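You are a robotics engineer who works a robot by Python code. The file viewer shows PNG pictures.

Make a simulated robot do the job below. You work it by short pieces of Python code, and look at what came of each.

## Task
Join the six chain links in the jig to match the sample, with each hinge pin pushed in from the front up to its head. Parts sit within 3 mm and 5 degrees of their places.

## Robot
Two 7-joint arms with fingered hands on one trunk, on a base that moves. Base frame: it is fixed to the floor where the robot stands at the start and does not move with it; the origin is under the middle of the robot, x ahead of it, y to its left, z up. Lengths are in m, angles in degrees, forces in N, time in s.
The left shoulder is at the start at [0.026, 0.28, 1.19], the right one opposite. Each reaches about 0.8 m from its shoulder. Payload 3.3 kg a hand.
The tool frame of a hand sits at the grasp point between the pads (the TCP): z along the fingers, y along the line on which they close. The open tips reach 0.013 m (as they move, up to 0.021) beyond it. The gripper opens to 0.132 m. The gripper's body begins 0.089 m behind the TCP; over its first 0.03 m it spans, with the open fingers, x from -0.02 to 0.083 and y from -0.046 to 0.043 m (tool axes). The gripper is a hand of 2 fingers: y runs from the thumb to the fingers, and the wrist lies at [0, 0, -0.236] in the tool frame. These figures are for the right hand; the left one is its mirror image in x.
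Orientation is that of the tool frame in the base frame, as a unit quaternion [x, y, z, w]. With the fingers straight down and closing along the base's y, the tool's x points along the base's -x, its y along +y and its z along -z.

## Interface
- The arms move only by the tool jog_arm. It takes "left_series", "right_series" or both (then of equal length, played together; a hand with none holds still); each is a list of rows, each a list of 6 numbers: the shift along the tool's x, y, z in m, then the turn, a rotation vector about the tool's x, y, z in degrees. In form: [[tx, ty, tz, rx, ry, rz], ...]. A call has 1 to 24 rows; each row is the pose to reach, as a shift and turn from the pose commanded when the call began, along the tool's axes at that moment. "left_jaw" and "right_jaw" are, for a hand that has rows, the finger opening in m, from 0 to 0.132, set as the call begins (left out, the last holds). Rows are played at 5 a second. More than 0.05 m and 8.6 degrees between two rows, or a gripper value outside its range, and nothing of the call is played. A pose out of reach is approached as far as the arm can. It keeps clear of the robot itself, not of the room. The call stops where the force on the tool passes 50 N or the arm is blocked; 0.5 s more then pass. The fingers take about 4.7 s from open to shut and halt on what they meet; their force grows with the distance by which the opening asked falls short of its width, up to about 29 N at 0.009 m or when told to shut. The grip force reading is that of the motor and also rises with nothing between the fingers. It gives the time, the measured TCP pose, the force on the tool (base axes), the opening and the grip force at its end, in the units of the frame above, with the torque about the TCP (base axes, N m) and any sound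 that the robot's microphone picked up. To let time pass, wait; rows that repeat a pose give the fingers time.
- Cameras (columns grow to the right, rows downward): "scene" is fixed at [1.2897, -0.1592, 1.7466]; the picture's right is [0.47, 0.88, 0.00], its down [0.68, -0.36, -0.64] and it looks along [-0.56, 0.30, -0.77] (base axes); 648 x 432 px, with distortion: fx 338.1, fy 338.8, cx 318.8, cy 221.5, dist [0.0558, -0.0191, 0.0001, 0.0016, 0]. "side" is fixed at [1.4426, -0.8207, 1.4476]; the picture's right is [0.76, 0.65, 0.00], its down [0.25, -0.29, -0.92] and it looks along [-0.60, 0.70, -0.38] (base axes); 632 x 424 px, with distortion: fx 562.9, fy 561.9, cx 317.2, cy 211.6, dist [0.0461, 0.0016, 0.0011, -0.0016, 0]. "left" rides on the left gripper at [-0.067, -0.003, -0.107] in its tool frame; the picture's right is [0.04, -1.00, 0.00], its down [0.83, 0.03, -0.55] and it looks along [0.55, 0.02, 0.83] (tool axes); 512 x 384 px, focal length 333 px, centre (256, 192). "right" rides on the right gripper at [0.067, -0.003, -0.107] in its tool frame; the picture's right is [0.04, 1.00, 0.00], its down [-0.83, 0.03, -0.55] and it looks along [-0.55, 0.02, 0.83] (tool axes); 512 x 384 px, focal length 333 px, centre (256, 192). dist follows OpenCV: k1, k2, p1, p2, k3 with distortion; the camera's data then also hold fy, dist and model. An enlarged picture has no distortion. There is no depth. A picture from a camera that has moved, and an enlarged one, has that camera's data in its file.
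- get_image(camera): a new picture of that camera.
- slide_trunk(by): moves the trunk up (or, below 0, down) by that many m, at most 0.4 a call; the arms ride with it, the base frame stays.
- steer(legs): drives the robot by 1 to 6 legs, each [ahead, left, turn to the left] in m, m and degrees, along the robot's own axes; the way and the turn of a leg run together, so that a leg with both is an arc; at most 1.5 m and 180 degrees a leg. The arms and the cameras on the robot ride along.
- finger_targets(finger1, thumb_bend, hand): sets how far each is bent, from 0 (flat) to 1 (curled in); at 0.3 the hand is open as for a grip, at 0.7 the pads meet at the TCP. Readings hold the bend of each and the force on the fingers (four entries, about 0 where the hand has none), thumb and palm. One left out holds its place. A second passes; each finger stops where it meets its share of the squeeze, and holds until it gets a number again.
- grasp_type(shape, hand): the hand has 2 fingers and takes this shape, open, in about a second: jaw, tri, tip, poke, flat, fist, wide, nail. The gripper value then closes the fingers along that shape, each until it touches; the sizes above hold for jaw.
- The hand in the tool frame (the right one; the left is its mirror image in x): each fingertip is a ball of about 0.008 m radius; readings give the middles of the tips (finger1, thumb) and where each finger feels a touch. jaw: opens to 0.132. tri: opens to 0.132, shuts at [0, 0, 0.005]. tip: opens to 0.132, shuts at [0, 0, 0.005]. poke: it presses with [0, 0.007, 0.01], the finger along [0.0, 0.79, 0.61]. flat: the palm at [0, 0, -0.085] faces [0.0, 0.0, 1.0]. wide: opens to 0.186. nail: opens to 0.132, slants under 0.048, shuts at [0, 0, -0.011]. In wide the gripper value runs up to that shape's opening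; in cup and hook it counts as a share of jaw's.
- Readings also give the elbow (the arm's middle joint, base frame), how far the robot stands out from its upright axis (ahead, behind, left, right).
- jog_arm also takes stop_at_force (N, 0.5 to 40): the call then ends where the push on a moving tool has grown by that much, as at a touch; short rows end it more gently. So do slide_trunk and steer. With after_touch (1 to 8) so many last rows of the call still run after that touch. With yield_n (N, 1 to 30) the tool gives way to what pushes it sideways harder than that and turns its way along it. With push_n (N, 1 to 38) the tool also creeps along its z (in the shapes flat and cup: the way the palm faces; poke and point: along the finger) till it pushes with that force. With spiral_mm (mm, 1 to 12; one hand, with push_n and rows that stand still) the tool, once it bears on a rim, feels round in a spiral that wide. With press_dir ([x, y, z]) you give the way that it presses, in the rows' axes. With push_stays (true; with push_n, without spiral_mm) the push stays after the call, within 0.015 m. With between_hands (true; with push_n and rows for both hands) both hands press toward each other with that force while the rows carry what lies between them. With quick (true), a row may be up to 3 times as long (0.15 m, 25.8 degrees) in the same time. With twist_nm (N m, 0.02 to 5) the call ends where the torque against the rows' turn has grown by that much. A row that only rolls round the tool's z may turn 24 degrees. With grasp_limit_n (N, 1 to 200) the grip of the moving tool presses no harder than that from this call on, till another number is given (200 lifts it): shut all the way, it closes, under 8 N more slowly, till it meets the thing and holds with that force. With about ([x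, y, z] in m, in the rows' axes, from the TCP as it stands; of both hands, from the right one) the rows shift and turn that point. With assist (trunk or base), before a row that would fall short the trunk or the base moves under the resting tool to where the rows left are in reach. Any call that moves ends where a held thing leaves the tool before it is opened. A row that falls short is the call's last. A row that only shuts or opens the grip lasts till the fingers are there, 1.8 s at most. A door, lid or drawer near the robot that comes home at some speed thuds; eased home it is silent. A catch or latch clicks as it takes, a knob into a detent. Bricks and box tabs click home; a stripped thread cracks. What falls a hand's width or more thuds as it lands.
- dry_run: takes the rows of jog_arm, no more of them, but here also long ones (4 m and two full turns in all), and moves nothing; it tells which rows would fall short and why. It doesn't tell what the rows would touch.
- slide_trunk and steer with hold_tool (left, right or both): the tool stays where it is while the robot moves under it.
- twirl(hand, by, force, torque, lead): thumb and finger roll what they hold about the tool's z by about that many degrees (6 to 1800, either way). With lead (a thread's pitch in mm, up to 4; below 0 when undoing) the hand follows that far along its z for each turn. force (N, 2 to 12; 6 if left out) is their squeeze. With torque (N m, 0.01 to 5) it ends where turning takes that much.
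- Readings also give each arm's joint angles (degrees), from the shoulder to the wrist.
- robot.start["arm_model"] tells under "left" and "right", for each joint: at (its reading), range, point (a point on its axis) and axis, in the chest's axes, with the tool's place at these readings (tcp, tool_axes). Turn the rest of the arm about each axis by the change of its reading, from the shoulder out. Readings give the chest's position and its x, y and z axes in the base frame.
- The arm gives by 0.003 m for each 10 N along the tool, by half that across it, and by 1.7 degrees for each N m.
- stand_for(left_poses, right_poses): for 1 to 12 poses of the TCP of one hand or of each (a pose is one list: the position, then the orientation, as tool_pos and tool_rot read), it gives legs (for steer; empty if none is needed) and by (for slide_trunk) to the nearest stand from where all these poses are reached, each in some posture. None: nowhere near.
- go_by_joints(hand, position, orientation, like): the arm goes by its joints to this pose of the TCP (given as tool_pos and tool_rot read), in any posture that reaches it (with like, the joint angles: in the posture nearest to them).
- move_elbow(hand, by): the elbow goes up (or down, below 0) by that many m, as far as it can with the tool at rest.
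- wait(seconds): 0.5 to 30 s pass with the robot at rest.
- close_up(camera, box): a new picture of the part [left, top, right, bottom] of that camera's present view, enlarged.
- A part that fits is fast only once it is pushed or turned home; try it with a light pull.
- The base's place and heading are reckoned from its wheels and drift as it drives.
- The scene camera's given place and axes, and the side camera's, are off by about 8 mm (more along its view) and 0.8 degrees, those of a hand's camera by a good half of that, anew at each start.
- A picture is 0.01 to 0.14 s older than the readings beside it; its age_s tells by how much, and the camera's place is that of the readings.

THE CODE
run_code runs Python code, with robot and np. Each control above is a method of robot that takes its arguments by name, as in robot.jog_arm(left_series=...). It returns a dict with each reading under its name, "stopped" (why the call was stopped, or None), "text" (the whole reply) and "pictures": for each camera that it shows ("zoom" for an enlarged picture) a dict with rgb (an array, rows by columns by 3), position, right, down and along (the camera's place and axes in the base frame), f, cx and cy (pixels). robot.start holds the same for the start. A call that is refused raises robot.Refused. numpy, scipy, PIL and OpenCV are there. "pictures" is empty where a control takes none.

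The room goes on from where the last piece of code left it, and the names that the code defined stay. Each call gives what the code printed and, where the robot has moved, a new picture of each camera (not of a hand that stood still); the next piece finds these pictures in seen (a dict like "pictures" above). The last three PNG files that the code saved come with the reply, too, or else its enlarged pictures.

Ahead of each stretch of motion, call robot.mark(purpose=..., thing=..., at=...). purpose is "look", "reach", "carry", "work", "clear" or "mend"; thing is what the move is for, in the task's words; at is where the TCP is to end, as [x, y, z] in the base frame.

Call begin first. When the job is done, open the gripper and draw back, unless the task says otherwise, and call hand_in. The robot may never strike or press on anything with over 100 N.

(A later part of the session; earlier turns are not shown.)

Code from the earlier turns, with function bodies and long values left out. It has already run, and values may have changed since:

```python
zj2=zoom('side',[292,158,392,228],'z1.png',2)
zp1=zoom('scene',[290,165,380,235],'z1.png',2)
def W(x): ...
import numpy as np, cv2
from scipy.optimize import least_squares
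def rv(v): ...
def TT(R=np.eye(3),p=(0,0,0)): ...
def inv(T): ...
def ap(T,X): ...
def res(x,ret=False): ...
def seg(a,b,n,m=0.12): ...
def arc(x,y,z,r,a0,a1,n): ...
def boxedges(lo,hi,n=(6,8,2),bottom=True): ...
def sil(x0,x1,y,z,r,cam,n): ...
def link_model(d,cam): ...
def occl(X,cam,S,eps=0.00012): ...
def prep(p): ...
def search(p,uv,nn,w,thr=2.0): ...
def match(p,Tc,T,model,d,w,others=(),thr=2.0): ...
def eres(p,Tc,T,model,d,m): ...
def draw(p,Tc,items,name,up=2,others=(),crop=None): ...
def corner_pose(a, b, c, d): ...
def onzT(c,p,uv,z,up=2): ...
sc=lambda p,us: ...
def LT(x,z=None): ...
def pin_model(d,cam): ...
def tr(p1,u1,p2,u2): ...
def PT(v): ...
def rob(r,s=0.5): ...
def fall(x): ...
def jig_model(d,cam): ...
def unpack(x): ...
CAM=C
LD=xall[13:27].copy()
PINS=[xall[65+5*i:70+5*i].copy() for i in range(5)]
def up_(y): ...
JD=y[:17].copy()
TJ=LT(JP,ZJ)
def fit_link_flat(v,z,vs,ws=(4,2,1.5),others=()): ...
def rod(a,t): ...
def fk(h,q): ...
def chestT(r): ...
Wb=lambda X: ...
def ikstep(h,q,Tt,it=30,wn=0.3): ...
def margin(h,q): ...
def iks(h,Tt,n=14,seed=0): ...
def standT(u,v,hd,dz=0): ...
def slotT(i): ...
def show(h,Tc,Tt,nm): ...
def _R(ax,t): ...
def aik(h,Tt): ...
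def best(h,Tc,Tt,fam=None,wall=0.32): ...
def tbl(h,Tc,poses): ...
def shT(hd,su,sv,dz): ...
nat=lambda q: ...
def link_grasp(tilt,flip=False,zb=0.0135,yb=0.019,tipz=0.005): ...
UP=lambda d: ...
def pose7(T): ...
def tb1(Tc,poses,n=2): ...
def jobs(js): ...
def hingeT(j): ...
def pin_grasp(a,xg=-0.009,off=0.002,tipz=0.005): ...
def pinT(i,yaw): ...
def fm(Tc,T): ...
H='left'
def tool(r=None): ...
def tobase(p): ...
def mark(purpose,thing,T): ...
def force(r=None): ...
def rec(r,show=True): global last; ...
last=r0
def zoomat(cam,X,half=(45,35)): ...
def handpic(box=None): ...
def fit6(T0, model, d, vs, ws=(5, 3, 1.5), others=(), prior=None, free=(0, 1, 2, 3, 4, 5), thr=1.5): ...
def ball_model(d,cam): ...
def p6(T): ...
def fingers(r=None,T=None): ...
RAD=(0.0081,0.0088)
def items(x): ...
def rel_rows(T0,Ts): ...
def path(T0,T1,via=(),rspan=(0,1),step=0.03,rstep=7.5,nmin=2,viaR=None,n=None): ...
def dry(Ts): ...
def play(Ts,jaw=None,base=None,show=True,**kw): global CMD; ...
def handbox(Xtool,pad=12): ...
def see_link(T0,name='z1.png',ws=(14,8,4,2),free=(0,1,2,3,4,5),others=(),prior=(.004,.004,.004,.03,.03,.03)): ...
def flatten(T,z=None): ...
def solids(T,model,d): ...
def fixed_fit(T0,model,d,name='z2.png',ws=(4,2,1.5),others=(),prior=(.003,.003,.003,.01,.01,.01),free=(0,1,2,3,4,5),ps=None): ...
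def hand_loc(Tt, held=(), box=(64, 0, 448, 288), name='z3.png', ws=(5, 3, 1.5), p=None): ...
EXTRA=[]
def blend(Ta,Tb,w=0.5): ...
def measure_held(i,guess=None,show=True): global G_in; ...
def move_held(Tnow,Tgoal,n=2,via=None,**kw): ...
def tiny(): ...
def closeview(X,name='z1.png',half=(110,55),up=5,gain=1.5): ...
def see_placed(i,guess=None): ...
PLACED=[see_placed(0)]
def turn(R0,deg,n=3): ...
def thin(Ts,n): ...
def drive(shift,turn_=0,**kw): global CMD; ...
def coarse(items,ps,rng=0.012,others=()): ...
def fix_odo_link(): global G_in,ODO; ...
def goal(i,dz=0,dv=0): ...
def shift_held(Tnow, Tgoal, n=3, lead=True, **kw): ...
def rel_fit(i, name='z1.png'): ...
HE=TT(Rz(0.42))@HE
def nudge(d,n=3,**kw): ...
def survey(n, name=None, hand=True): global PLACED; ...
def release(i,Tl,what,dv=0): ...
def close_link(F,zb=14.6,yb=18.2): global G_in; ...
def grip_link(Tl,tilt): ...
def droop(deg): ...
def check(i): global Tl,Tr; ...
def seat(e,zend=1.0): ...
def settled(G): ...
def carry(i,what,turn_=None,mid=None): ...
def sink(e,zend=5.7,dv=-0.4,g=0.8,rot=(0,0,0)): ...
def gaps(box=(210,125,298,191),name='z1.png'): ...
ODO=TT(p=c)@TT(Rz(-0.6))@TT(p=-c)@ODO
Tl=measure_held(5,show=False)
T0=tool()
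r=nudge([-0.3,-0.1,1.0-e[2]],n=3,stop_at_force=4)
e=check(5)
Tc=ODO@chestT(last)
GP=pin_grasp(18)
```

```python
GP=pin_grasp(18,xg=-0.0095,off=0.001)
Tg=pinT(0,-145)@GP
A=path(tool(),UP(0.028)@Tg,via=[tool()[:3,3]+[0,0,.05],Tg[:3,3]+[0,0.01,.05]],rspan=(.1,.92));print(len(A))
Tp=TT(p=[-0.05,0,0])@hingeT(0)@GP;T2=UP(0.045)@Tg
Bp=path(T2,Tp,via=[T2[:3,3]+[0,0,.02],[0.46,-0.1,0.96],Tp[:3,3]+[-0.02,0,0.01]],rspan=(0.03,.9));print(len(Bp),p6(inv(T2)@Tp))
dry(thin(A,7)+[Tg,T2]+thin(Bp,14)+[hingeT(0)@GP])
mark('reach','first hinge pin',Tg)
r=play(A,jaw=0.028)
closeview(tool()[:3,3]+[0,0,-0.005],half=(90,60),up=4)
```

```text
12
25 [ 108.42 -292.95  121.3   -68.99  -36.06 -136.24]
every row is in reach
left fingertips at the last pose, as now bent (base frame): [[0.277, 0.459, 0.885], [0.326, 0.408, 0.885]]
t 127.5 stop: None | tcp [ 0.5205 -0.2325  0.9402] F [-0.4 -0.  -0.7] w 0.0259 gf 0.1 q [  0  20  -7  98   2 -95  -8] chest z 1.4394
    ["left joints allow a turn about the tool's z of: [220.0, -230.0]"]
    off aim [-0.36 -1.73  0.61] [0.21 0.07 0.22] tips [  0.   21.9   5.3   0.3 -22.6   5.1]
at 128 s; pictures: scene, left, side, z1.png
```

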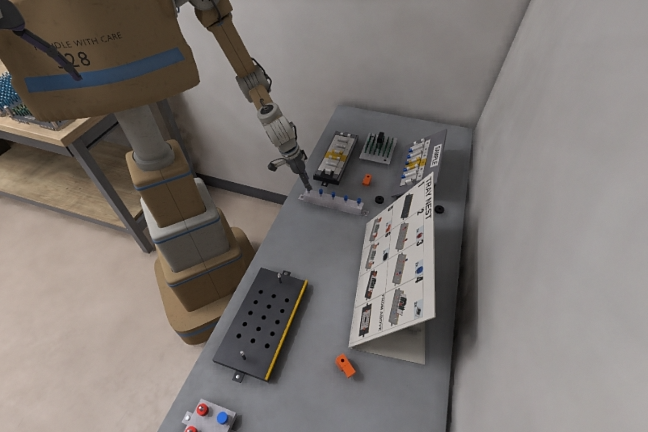

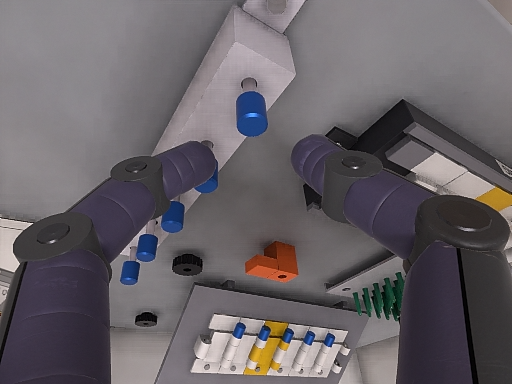

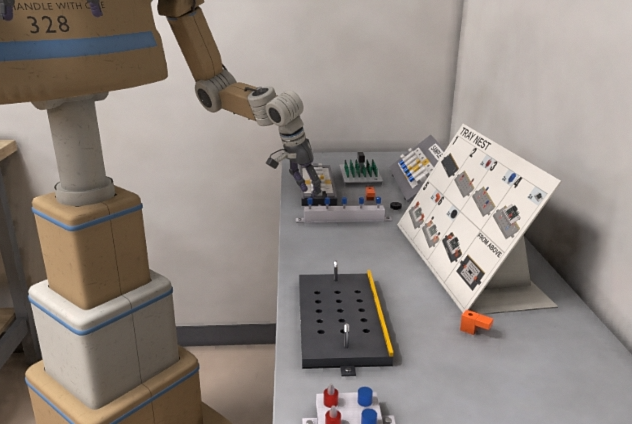

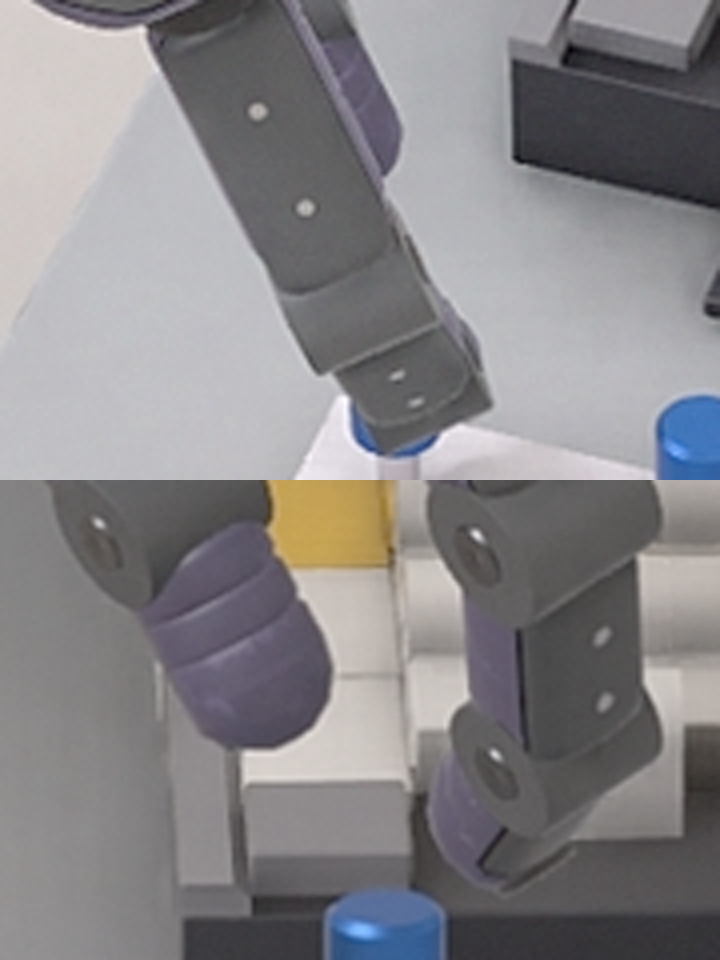

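```python
lib18=r'''
PDS=np.array([0.0065,0.01505,0.003,0.008])
PC=np.array([[x,y,z] for x in (-.016,.012) for y in (-.008,.008) for z in (-.008,.008)])
def fingers2(T=None):
    S=[]
    for t,s,rd in zip(last[H+'_fingertips'],(1,-1),RAD):
        for u in np.linspace(0,0.024,9): S.append(('s',np.array(t)+u*np.array([0,s*0.66,-0.75]),rd+0.0006))
        for u in np.linspace(0,0.06,9): S.append(('s',np.array(t)+[0,s*(0.016+0.4*min(u,0.03)),-0.018-u],0.014))
    return (tool() if T is None else T,S)
def see_pin(T0,d=PDS,free=(0,1,2),name=None,ws=(25,12,6,3),prior=(.002,.002,.002,.05,.05,.05),others=()):
    Tt=tool();pc=PC.copy();pc[4:,0]=d[3]+0.004;p=handpic(handbox(ap(inv(Tt)@T0,pc),8));o=[fingers2()]+list(others)
    T,e=fit6(T0,pin_model,d,[(p,Tt@HE)],ws,o,prior,free)
    if name: draw(p,Tt@HE,[(T,pin_model,d)],name,1.6,o)
    print('pin fit',e,'vs guess',p6(inv(T0)@T));return T
'''
exec(lib18)
Tpin=see_pin(pinT(0,-145),name='z1.png');print(ap(inv(Tpin)@tool(),last['left_fingertips'])*1000)
balls=lambda:[(tool()@TT(p=t),ball_model,(rd,sd)) for t,rd,sd in zip(last['left_fingertips'],RAD,(1,-1))]
ps={c:zoomat(c,tool()[:3,3]) for c in CAM}
for b in balls():
    Tb,e=fit6(*b,[(ps['side'],CAM['side'])],(6,3,1.5),prior=(.002,)*6,free=(0,1,2));print(ap(inv(pinT(0,-145)),Tb[:3,3])*1000,e)
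```

```text
pin fit [(0.73, 60)] vs guess [-2.49  0.58  1.75  0.    0.    0.  ]
[[-35.2934  21.5775  -0.0839]
 [-35.7482 -22.9216  -0.1341]]
[-35.9343  22.6847   2.1137] [(0.46, 14)]
[-36.1827 -22.5672   1.267 ] [(0.24, 40)]
at 128 s; pictures: z1.png
```

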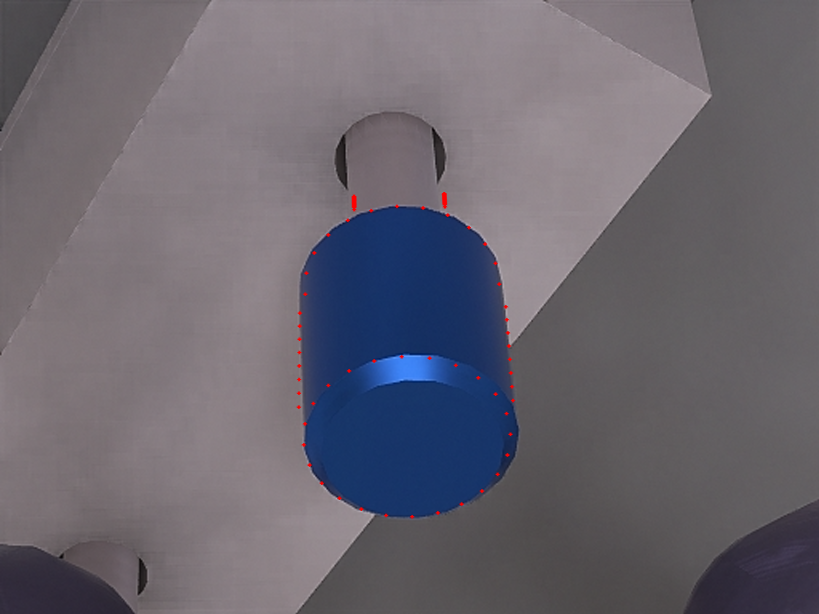

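```python
lib19=r'''
def pin_model(d,cam):
    R,HL,r,SL,H1,R1=d
    E=sil(-H1,0,0,0,R,cam,8)+sil(-0.002,0.0125,0,0,r,cam,10)+[arc(0,0,0,R,0,345,24),arc(-H1,0,0,R,0,345,24),arc(-HL,0,0,R1,0,345,24)]
    if SL>0.02: E+=sil(0.004,SL+0.008,0,0,r,cam,24)
    return np.concatenate([e[0] for e in E]),np.concatenate([e[1] for e in E]),[('c',-H1,0,0,0,R),('c',-HL,-H1+0.001,0,0,R1),('c',-(HL+H1)/2,-H1+0.001,0,0,(R+R1)/2),('c',-0.001,max(SL,0.012),0,0,r)]
'''
exec(lib19)
hp1=handpic(handbox(ap(inv(tool())@pinT(0,-145),PC),8));Tc_=tool()@HE
x0=np.concatenate([np.array([6.5,15,3,14,5.5])/1000,np.zeros(3)]+PINS);x=x0.copy()
def un(x):
    d=np.r_[x[:3],0.008,x[3:5]];out=[(hp1,TT(p=x[5:8])@Tc_,PT(x[8:13]),pin_model,d)]
    for i in range(5):
        for c,p in (('scene',zp1),('side',zj2)): out.append((p,CAM[c],PT(x[8+5*i:13+5*i]),pin_model,d))
    return out
for w,wh in ((2,25),(2,12),(1.5,5),(1.5,3)):
    ms=[match(*u,wh if i==0 else w,thr=1.5) for i,u in enumerate(un(x))]
    x=least_squares(lambda x:np.concatenate([rob(eres(*u,m),max(.5,wh/4) if i==0 else .5)/(0.6 if i==0 else 0.3) for i,(u,m) in enumerate(zip(un(x),ms))]+[x[5:8]/0.0015]),x,x_scale='jac',max_nfev=10).x
print(x[:8]*1000,x[8:].reshape(5,5),[round(float(np.median(abs(eres(*u,m)))),2) for u,m in zip(un(x),ms)])
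u=un(x)[0];draw(u[0],u[1],[u[2:]],'z1.png',1.3);xp=x.copy()
```

```text
[ 6.3892 14.1576  3.0193 14.1573  6.3901  1.0428  1.721  -2.7028] [[ 0.5229 -0.2288  0.8977  0.0111 -0.0016]
 [ 0.568  -0.2286  0.8978  0.0324 -0.0002]
 [ 0.613  -0.2285  0.8978  0.0403  0.0026]
 [ 0.6578 -0.2296  0.8977  0.0595 -0.0102]
 [ 0.7031 -0.2284  0.8977  0.0313 -0.0066]] [0.31, 0.13, 0.42, 0.08, 0.31, 0.12, 0.26, 0.2, 0.17, 0.15, 0.3]
at 128 s; pictures: z1.png
```

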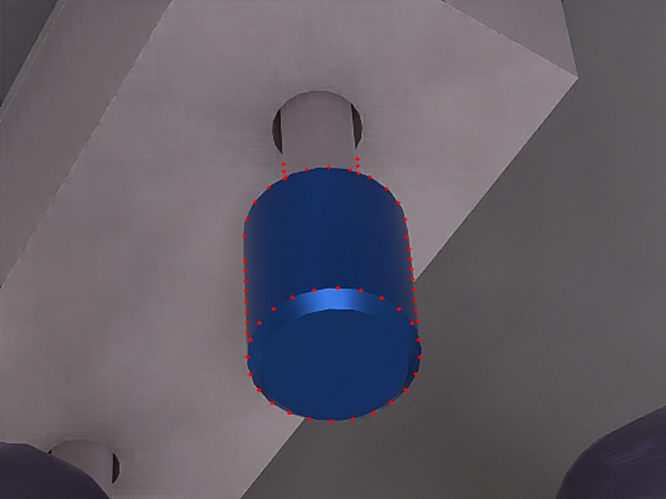

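```python
lib19=r'''
def pin_model(d,cam):
    R,HL,r,SL,ch=d
    E=sil(-HL+ch,-ch,0,0,R,cam,8)+sil(-0.002,0.0125,0,0,r,cam,10)+[arc(-ch,0,0,R,0,345,24),arc(-HL+ch,0,0,R,0,345,24),arc(-HL,0,0,R-ch,0,345,24)]
    if SL>0.02: E+=sil(0.004,SL+0.008,0,0,r,cam,24)
    return np.concatenate([e[0] for e in E]),np.concatenate([e[1] for e in E]),[('c',-HL+ch,-ch,0,0,R),('c',-HL,0,0,0,R-ch),('c',-HL+ch/2,-ch/2,0,0,R-ch/2),('c',-0.001,max(SL,0.012),0,0,r)]
'''
exec(lib19)
PDS=np.array([6.5,16,3.0,8,0.8])/1000
for i in range(5):
    v=xp[8+5*i:13+5*i].copy();v[2]=0.8968;v[3]=0.025*(1 if i!=3 else -1);v[4]=0
    T,e=fit6(PT(v),pin_model,PDS,[(zp1,CAM['scene']),(zj2,CAM['side'])],(2,1.5),prior=(.0001,.003,.003,.01,.01,.01),free=(0,1,2));v[:3]=T[:3,3];PINS[i]=v;print(v,e)
Tpin=see_pin(pinT(0,-145),PDS,(0,1,2,4,5),'z1.png',prior=(.001,.001,.001,.02,.02,.02));print(ap(inv(Tpin)@tool(),last['left_fingertips'])*1000)
```

```text
[ 0.5229 -0.2287  0.8968  0.025   0.    ] [(0.3, 84), (0.25, 83)]
[ 0.568  -0.2285  0.8967  0.025   0.    ] [(0.29, 81), (0.28, 84)]
[ 0.6129 -0.2284  0.8967  0.025   0.    ] [(0.3, 81), (0.36, 86)]
[ 0.6577 -0.2305  0.8966 -0.025   0.    ] [(0.3, 79), (0.32, 88)]
[ 0.7031 -0.2284  0.8967  0.025   0.    ] [(0.31, 86), (0.46, 88)]
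pin fit [(0.39, 74)] vs guess [-0.63  0.9   0.23  0.   -0.59  0.87]
[[-37.1425  22.3904   1.9126]
 [-38.8    -22.0802   1.8731]]
at 128 s; pictures: z1.png
```

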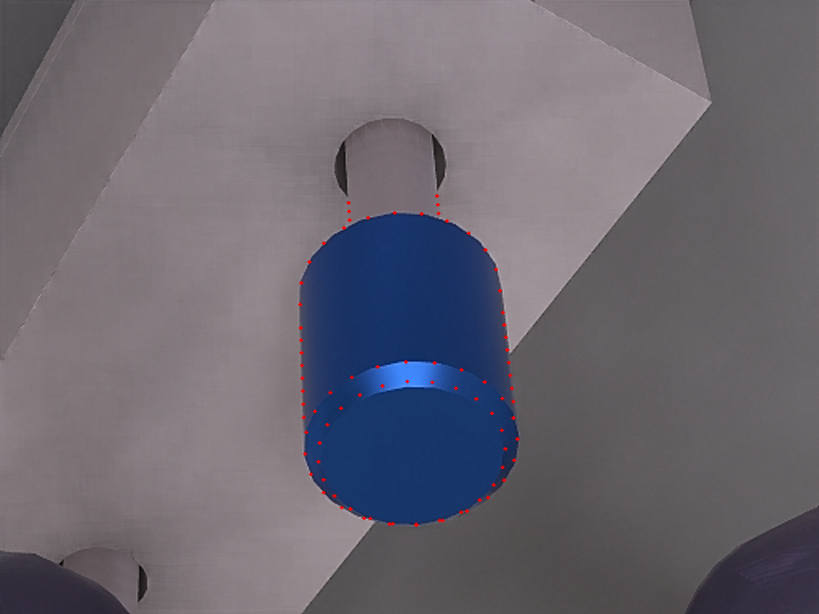

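```python
PDS[4]=0.001;PDS[1]=0.0162
XG,OFF=-10.3,1.3
GP=pin_grasp(18,xg=XG/1000,off=OFF/1000,tipz=0.0052)
def down_to_pin(i,yaw):
    T=see_pin(pinT(i,yaw),PDS,prior=(.001,)*3+(.02,)*3)
    if np.linalg.norm(T[:3,3]-pinT(i,yaw)[:3,3])>0.005: return None
    r=play(path(tool(),T@GP,n=4),stop_at_force=5)
    if r['stopped']: return None
    T=see_pin(T,PDS,name='z1.png',prior=(.001,)*3+(.02,)*3);tp=ap(inv(T)@tool(),[[0,0,0.0052]])[0]*1000;print('pinch point in pin',tp.round(2))
    return T,tp
Tpin,tp=down_to_pin(0,-145)
```

```text
pin fit [(0.65, 76)] vs guess [-1.13  0.73  0.56  0.    0.    0.  ]
t 129.0 stop: None | tcp [ 0.5218 -0.23    0.9113] F [-0.8  0.8  0.6] w 0.0259 gf 0.0 q [  0  19  -8  93   3 -89  -7] chest z 1.4394
    ["left joints allow a turn about the tool's z of: [270.0, -270.0]"]
    off aim [ 1.32  1.72 -1.78] [ 0.07 -0.21  0.14] tips [  0.   21.9   5.3   0.3 -22.6   5.1]
pin fit [(0.63, 87)] vs guess [ 2.47 -0.13 -1.29  0.    0.    0.  ]
pinch point in pin [-10.95  -0.48   0.53]
at 129 s; pictures: scene, left, side, z1.png
```

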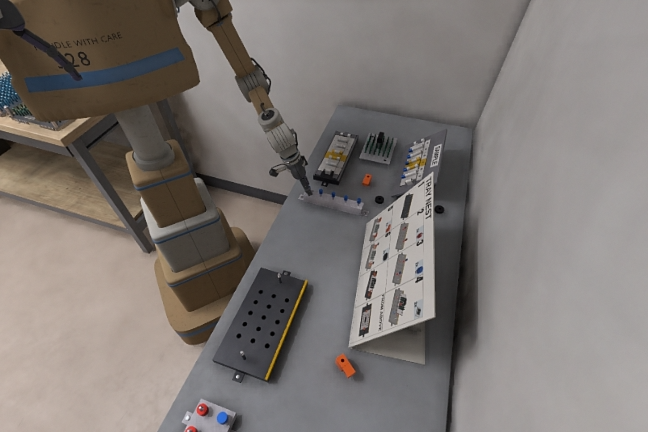

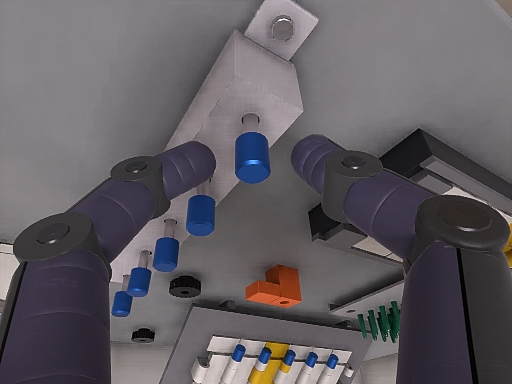

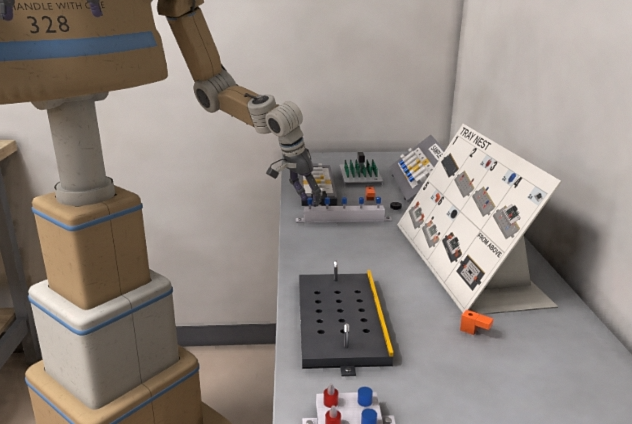

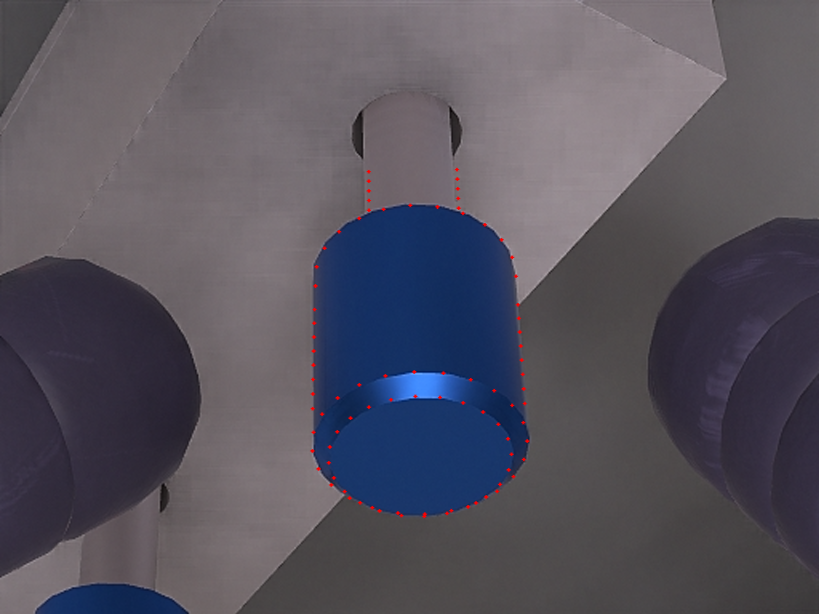

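```python
def close_pin(T,tp,fl=15):
    global GPin
    d=0.8*(np.array([XG+0.3,0,OFF])-tp)
    r=play([TT(p=T[:3,:3]@d/1000)@tool()]*4,jaw=0.0,grasp_limit_n=fl)
    if r[H+'_gripper_force']<fl-2: r=play([tool()],jaw=0.0)
    T=see_pin(T,PDS,(0,1,2,4,5),'z1.png',prior=(.002,)*3+(.04,)*3);print('tips in pin',(ap(inv(T)@tool(),last['left_fingertips'])*1000).round(1).ravel(),last['left_finger forces'])
    GPin=inv(tool())@T;return T
Tpin=close_pin(Tpin,tp)
```

```text
t 130.3 stop: None | tcp [ 0.5209 -0.2307  0.9114] F [-0.3  0.7 -0.3] w 0.0071 gf 15.2 q [  0  19  -8  93   3 -89  -7] chest z 1.4394
    ['left_mean force: [-0.21, -0.27, 0.34]', 'left_touch: [[0.0, 0.0082, 0.0054], [0.0, -0.0055, 0.0051]]', 'right_mean force: [0.23, 0.17, 0.12]', "left joints allow a turn about the tool's z of: [270.0, -270.0]"]
    off aim [-0.63 -0.14  0.88] [-0.11  0.01 -0.01] tips [  0.1  13.2   4.6   0.3 -10.6   5. ]
pin fit [(0.22, 53)] vs guess [-1.27  1.38  0.2   0.   -1.31 -1.48]
tips in pin [-10.7  11.2   1.8  -9.7 -12.6   1.6] [13.2, 0.0, 0.0, 0.0, 13.3, 0.0]
at 130 s; pictures: scene, left, side, z1.png
```

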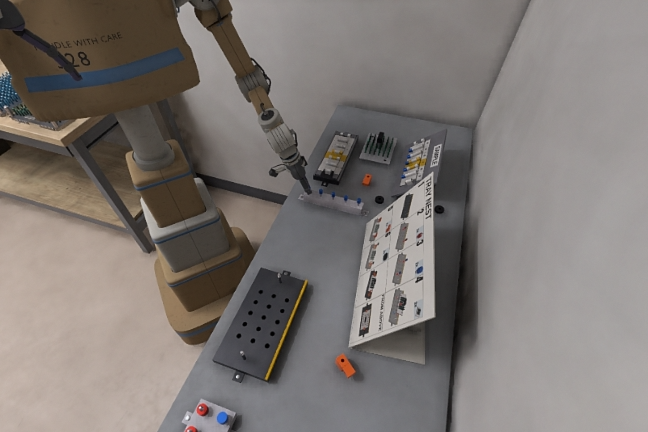

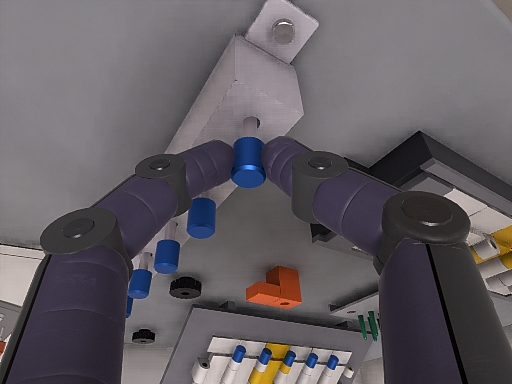

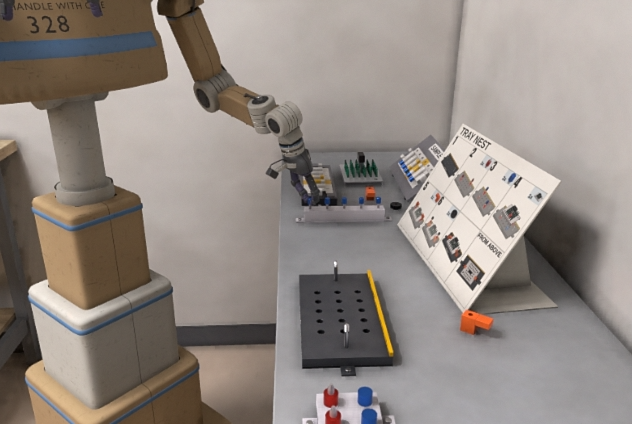

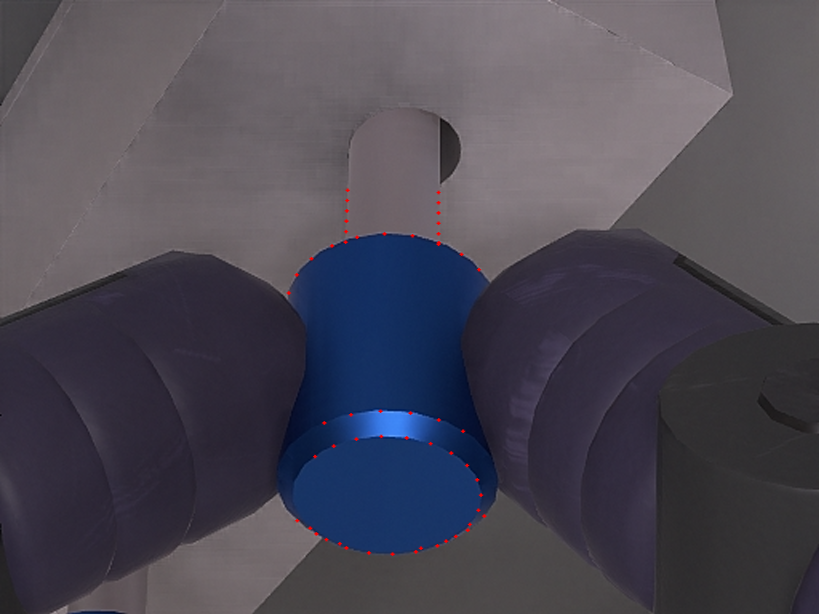

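```python
mark('carry','first hinge pin to the leftmost hinge',TT(p=[-0.048,0,0])@hingeT(0)@inv(GPin))
r=play(path(tool(),UP(0.043)@tool(),n=5),stop_at_force=12)
PDL=PDS.copy();PDL[3]=0.036
Tpin=see_pin(tool()@GPin,PDL,(0,1,2,4,5),'z1.png',prior=(.002,)*3+(.1,)*3);print('tips in pin',(ap(inv(Tpin)@tool(),last['left_fingertips'])*1000).round(1).ravel());GPin=inv(tool())@Tpin
closeview(Tpin[:3,3]+[0,0,-0.015],'z2.png',half=(70,70),up=3)
```

```text
t 132.5 stop: None | tcp [ 0.5206 -0.2313  0.9543] F [ 0.1  0.4 -0.3] w 0.0072 gf 14.9 q [ -1  19  -5 102   2 -98  -9] chest z 1.4394
    ['left_touch: [[0.0001, 0.008, 0.0057], [0.0001, -0.0044, 0.0047]]', "left joints allow a turn about the tool's z of: [210.0, -230.0]"]
    off aim [-0.28 -0.57 -0.1 ] [-0. -0.  0.] tips [  0.1  13.2   4.6   0.3 -10.6   5. ]
pin fit [(0.2, 97)] vs guess [-0.31  0.06  0.18  0.   -0.02 -0.72]
tips in pin [-10.5  11.    1.7  -9.2 -12.8   1.4]
at 132 s; pictures: scene, left, side, z1.png, z2.png
```

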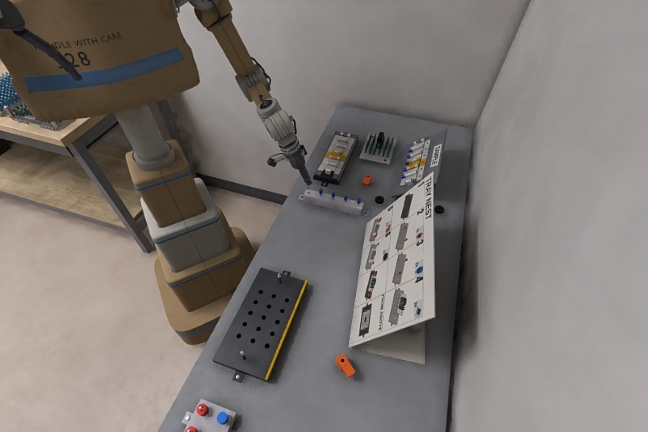

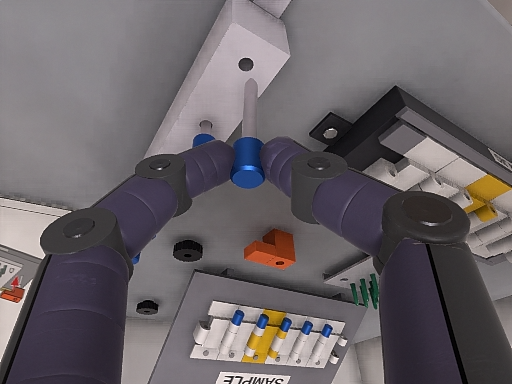

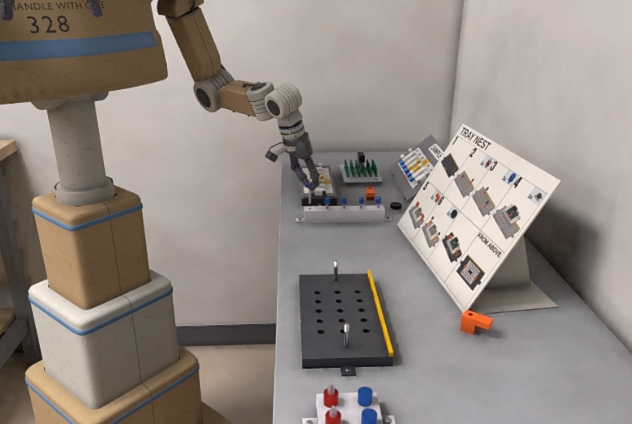

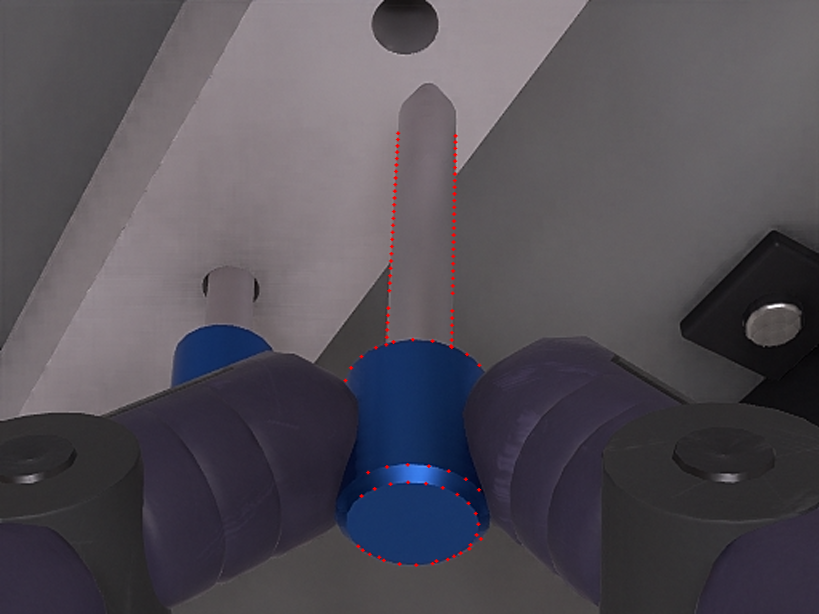

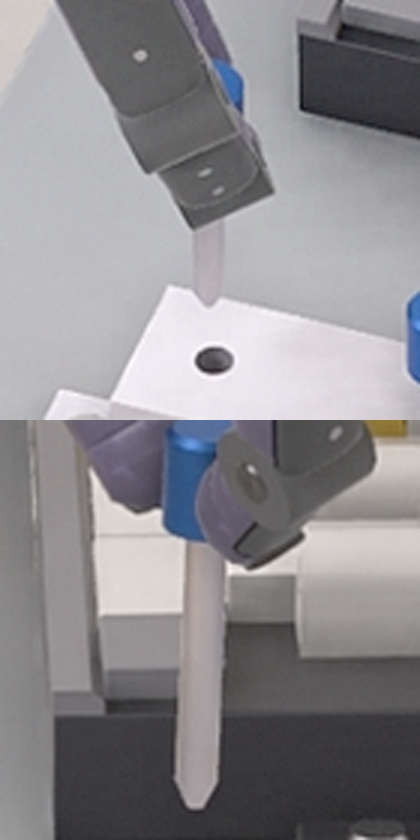

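```python
lib20=r'''
PLEN=0.0425
REM=[0,1,2,3,4]
def clearance(Ts,G=None):
    # least distance of the held pin, finger tips and camera from the pins left, the block and the filled jig
    pts=[[0,s*0.02,0.012] for s in (1,-1)]+[[0,s*0.04,-0.02] for s in (1,-1)]+[[-0.08,0,-0.09]]
    if G is not None: pts+=list(ap(G,[[PLEN,0,0],[0.02,0,0]]))
    bx=[([PINS[i][0]-.007,-.237,.85],[PINS[i][0]+.007,-.221,.913]) for i in REM]+[([.51,-.242,.85],[.72,-.215,.885]),([.503,-.127,.85],[.603,.16,.8765]),([.532,-.105,.85],[.574,.14,.891])]
    X=np.array([ap(blend(a,b,w),pts) for a,b in zip(Ts[:-1],Ts[1:]) for w in (0,.25,.5,.75,1)])
    return np.round([np.linalg.norm(np.maximum(np.maximum(np.array(lo)-X,X-np.array(hi)),0),axis=-1).min() for lo,hi in bx],3)
def holeT(j):
    T=PLACED[j+1]@TT(p=[-0.0211,0.01905,LD[9]]);return TT(TJ[:3,:3],T[:3,3])
'''
exec(lib20)
REM=[1,2,3,4]
Tp=TT(p=[-0.055,0,0.005])@holeT(0)@inv(GPin);T2=tool()
Bp=path(T2,Tp,via=[T2[:3,3]+[-0.005,0.01,.012],[0.465,-0.08,0.955],Tp[:3,3]+[-0.02,0,0.01]],rspan=(0.0,.92),n=24)
print(clearance([T2]+Bp,GPin),max(np.linalg.norm(p6(inv(a)@b)[3:]) for a,b in zip(Bp[:-1],Bp[1:])))
r=play(Bp)
Tpin=see_pin(tool()@GPin,PDL,(0,1,2,4,5),'z1.png',prior=(.002,)*3+(.1,)*3);print('tips in pin',(ap(inv(Tpin)@tool(),last['left_fingertips'])*1000).round(1).ravel());GPin=inv(tool())@Tpin
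```

```text
[0.038 0.077 0.12  0.164 0.012 0.012 0.013] 7.4834016329474125
t 136.8 stop: None | tcp [ 0.4658 -0.0623  0.9484] F [ 0.4 -0.1 -1. ] w 0.0072 gf 14.3 q [-22 -14  77 106 -61 -26  50] chest z 1.439
    ['left_touch: [[0.0002, 0.0083, 0.005], [0.0005, -0.0048, 0.0044]]', "left hand out of reach, approached as far as the arm can: row 14 (row 14: the arm would meet the robot's body; short by 0.012 m and 7.0 degrees)", "left joints allow a turn about the tool's z of: [270.0, 0.0]"]
    off aim [   3.6  -153.35   56.22] [ 45.81  16.12 -47.41] tips [  0.1  13.2   4.6   0.3 -10.6   5. ]
pin fit [(0.21, 105)] vs guess [-0.18 -0.12  0.11  0.    0.35 -0.19]
tips in pin [-10.4  11.1   1.5  -9.  -12.7   1.2]
at 137 s; pictures: scene, left, side, z1.png
```

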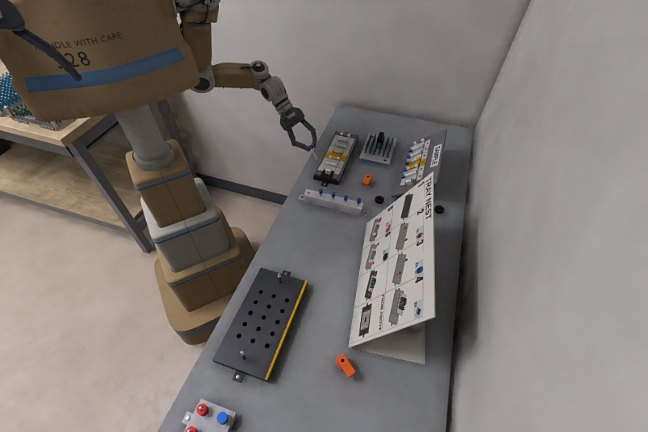

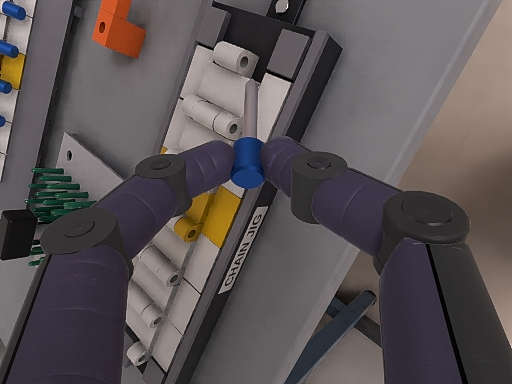

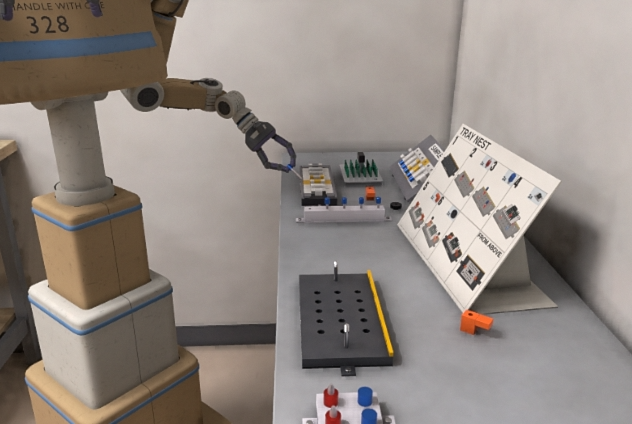

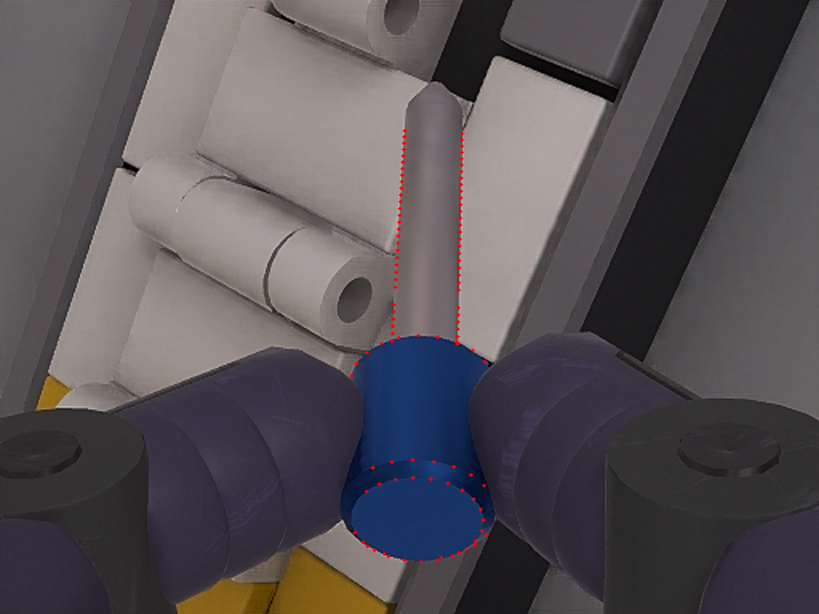

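```python
def dryok(Ts,T0=None):
    t=robot.dry_run(**{H+'_series':rel_rows(tool() if T0 is None else T0,Ts)})['text'].split('\n')[0]
    return t.startswith('every'),t
Tp=TT(p=[-0.052,0,0.002])@holeT(0)@inv(GPin);Tend=holeT(0)@inv(GPin);cands={}
for nm,via,rs in (('direct',[Tp[:3,3]+[-0.01,0,0.01]],(0,.95)),('late',[Tp[:3,3]+[-0.01,0,0.01]],(.2,1)),('low',[[0.445,-0.02,0.91],Tp[:3,3]+[-0.015,0,0.005]],(.1,1))):
    Ts=path(tool(),Tp,via=via,rspan=rs);cands[nm]=Ts;print(nm,len(Ts),clearance([tool()]+Ts,GPin)[-2:],dryok(Ts+path(Tp,Tend,n=4))[1][:200])
tiny()
```

```text
direct 12 [0.009 0.01 ] every row is in reach
late 13 [0.009 0.01 ] every row is in reach
low 12 [0.009 0.01 ] every row is in reach
at 137 s; pictures: scene, side, z0.png
```

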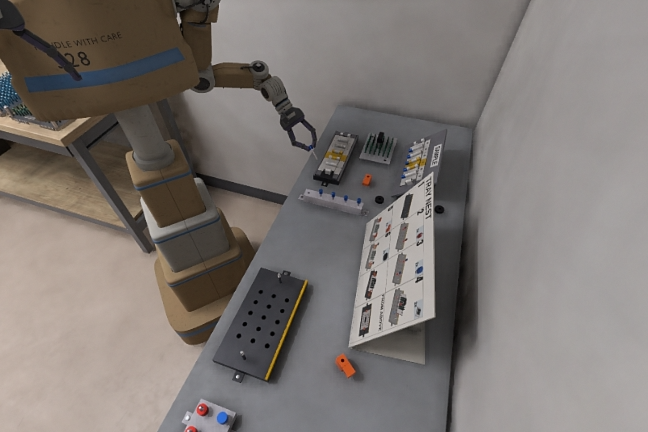

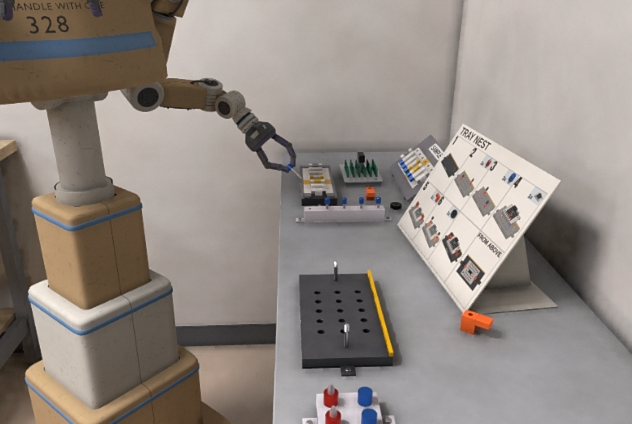

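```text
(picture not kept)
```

```python
r=play(cands['late'])
lib21=r'''
DONE={}
def pin_check(j,name='z1.png',ins=False):
    # pin against the bore of hinge j; returns the pin's pose in bench axes
    global GPin,fingers
    d=PDL.copy()
    Tt=tool();f0=fingers;fingers=lambda r=None,T=None:fingers2(T)
    try:
        lk=[solids(PLACED[k],link_model,LD) for k in (j,j+1)] if ins else []
        T=see_pin(Tt@GPin,d,(0,1,2,4,5),None,ws=(12,6,3),prior=(.002,)*3+(.1,)*3,others=lk);GPin=inv(Tt)@T
        p=handpic([96,0,416,240]);Th,n=hand_loc(Tt,[(GPin,pin_model,d)],name=None,ws=(10,6,3,1.5),p=p);Th,n=hand_loc(Th,[(GPin,pin_model,d)],name=None,ws=(3,1.5),p=p)
        occ=[fingers2(Th)]+[solids(P_,link_model,LD) for P_ in PLACED]+EXTRA
        Tf,e=fixed_fit(Th@GPin,pin_model,d,None,others=occ,prior=(.001,.002,.002,.02,.02,.02),free=(0,1,2,4,5))
        if name: draw(p,Th@HE,[(PLACED[j],link_model,LD),(PLACED[j+1],link_model,LD),(TJ,jig_model,JD),(Th@GPin,pin_model,d)],name,1.8,[fingers2(Th)])
    finally: fingers=f0
    S=inv(holeT(j))
    for nm,X in (('read ',T),('hand ',Th@GPin),('fixed',Tf)):
        a=(S@X)[:3,0];print(nm,'tip',(ap(S@X,[PLEN,0,0])*1000).round(2),'head',((S@X)[:3,3]*1000).round(2),'yaw,rise',np.degrees(a[1:]).round(2))
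    print('tips in pin',(ap(inv(GPin),last['left_fingertips'])*1000).round(1).ravel(),n,e)
    return Th@GPin,Tf
'''
exec(lib21)
Tph,Tpf=pin_check(0)
```

```text
t 139.9 stop: None | tcp [0.4657 0.0911 0.8861] F [ 0.1  0.2 -0.3] w 0.0071 gf 15.0 q [-19   4  91  38 -57  25  65] chest z 1.4396
    ['left_touch: [[-0.0003, 0.0076, 0.0052], [-0.0002, -0.0045, 0.0046]]', "left joints allow a turn about the tool's z of: [360.0, -120.0]"]
    off aim [ 0.41 -0.04 -2.89] [-0.15  0.08  0.09] tips [  0.1  13.2   4.6   0.3 -10.6   5. ]
pin fit [(0.21, 101)] vs guess [-0.03 -0.03 -0.03 -0.    0.36  0.27]
read  tip [-9.14  0.2  -1.27] head [-51.63  -0.06  -0.94] yaw,rise [ 0.35 -0.44]
hand  tip [-8.62  1.57  0.15] head [-51.12   1.34   0.59] yaw,rise [ 0.32 -0.59]
fixed tip [-7.96  4.09 -1.42] head [-50.43   3.04  -0.47] yaw,rise [ 1.42 -1.29]
tips in pin [-10.3  11.2   1.5  -9.1 -12.6   1.2] [143, 167, 156, 143, 38, 0, 0] [(0.24, 91), (0.11, 74)]
at 140 s; pictures: scene, left, side, z1.png
```

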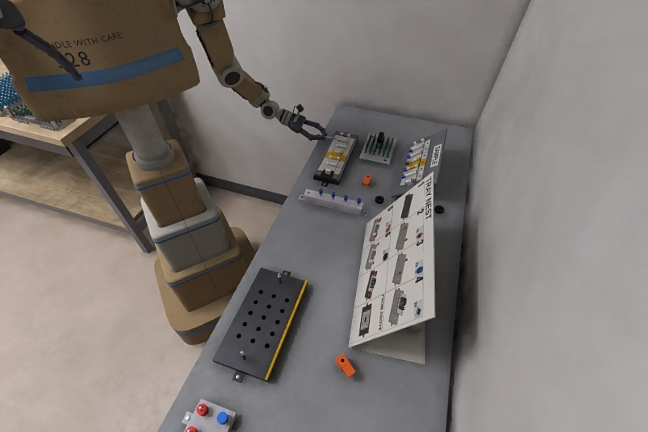

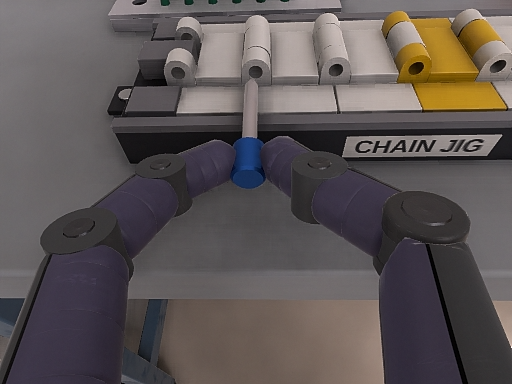

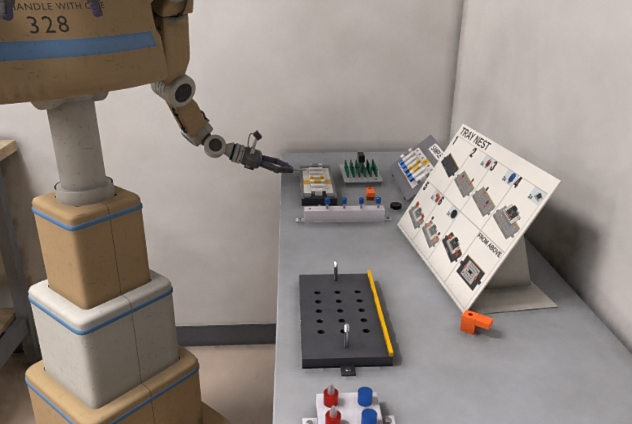

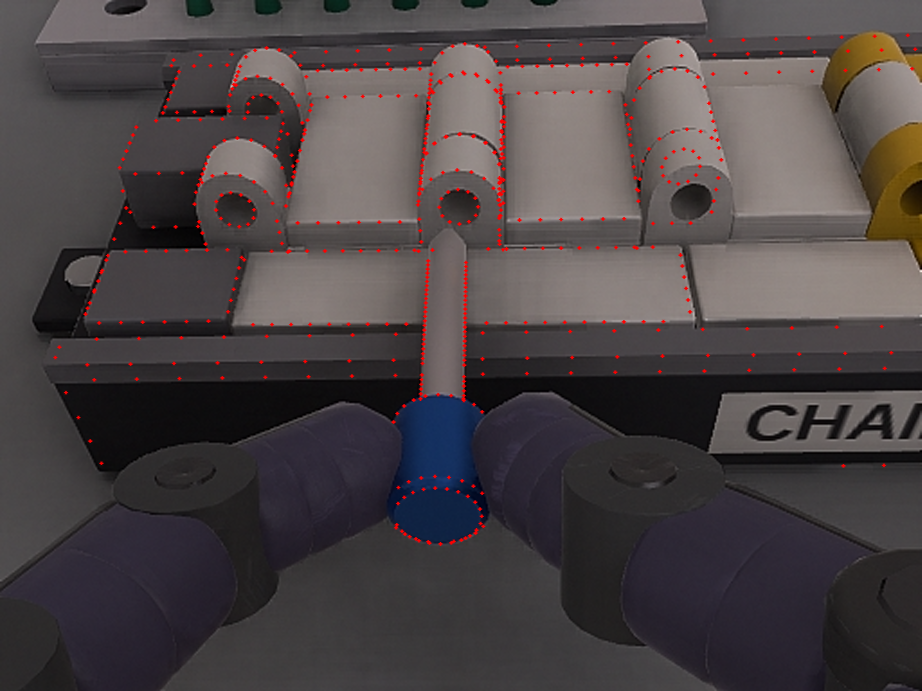

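```python
lib21=lib21.replace("prior=(.001,.002,.002,.02,.02,.02),free=(0,1,2,4,5))","prior=(.001,.002,.002,.02,.02,.02),free=(0,2,4))");exec(lib21)
def aim_pin(Tp,j,xtip,dz=0.0,dy=0.0,g=1.0):
    # tool pose that puts the pin on the bore's axis with its tip at xtip (mm)
    Hn=holeT(j);a=Tp[:3,0];R=rv(g*np.cross(a,Hn[:3,0]));c=ap(Tp,[PLEN,0,0]);e=ap(inv(Hn),c)
    t=ap(Hn,[xtip/1000,e[1]+g*(dy/1000-e[1]),e[2]+g*(dz/1000-e[2])])
    return TT(p=t)@TT(R)@TT(p=-c)@tool()
Tph,Tpf=pin_check(0,None);Tp=blend(Tph,Tpf)
r=play(path(tool(),aim_pin(Tp,0,-1.5),n=2))
Tph,Tpf=pin_check(0,None);Tp=blend(Tph,Tpf);tiny()
```

```text
pin fit [(0.2, 101)] vs guess [ 0.   -0.   -0.    0.    0.01  0.  ]
read  tip [-9.13  0.2  -1.28] head [-51.63  -0.06  -0.95] yaw,rise [ 0.35 -0.44]
hand  tip [-8.62  1.57  0.14] head [-51.12   1.34   0.58] yaw,rise [ 0.32 -0.59]
fixed tip [-7.62  1.58  0.75] head [-50.11   1.34   0.15] yaw,rise [0.33 0.8 ]
tips in pin [-10.3  11.2   1.5  -9.1 -12.6   1.2] [139, 166, 156, 144, 38, 0, 0] [(0.41, 91), (0.4, 77)]
t 140.7 stop: None | tcp [0.4723 0.0915 0.8881] F [ 0.3  0.7 -0.4] w 0.0071 gf 15.1 q [-19   5  91  38 -56  24  65] chest z 1.4396
    ['left_touch: [[0.0005, 0.0081, 0.0053], [-0.0001, -0.0052, 0.0051]]', "left joints allow a turn about the tool's z of: [360.0, -120.0]"]
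    off aim [-0.03  1.68  2.34] [ 0.12 -0.25  0.27] tips [  0.1  13.2   4.6   0.3 -10.6   5. ]
pin fit [(0.21, 108)] vs guess [ 0.02 -0.   -0.01  0.   -0.08  0.01]
read  tip [-2.53  0.59  0.92] head [-45.03   0.36   1.08] yaw,rise [ 0.32 -0.22]
hand  tip [-1.94  0.84 -0.18] head [-44.44   0.63   0.11] yaw,rise [ 0.28 -0.39]
fixed tip [-0.97  0.84  0.54] head [-43.47   0.63  -0.04] yaw,rise [0.29 0.78]
tips in pin [-10.3  11.2   1.5  -9.1 -12.6   1.2] [130, 169, 162, 139, 34, 0, 0] [(0.32, 89), (0.54, 78)]
at 141 s; pictures: scene, left, side, z0.png
```

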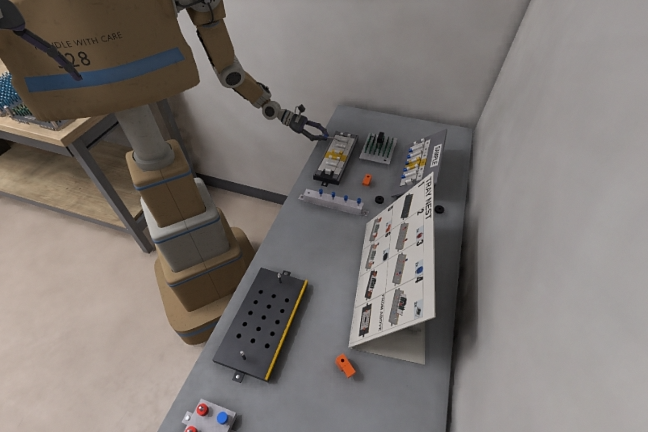

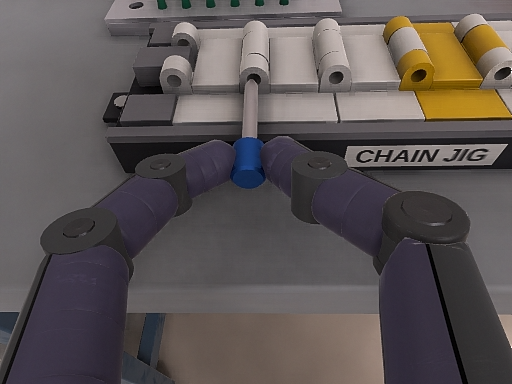

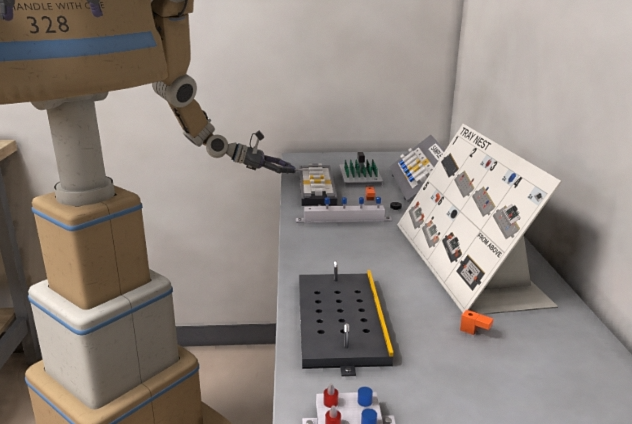

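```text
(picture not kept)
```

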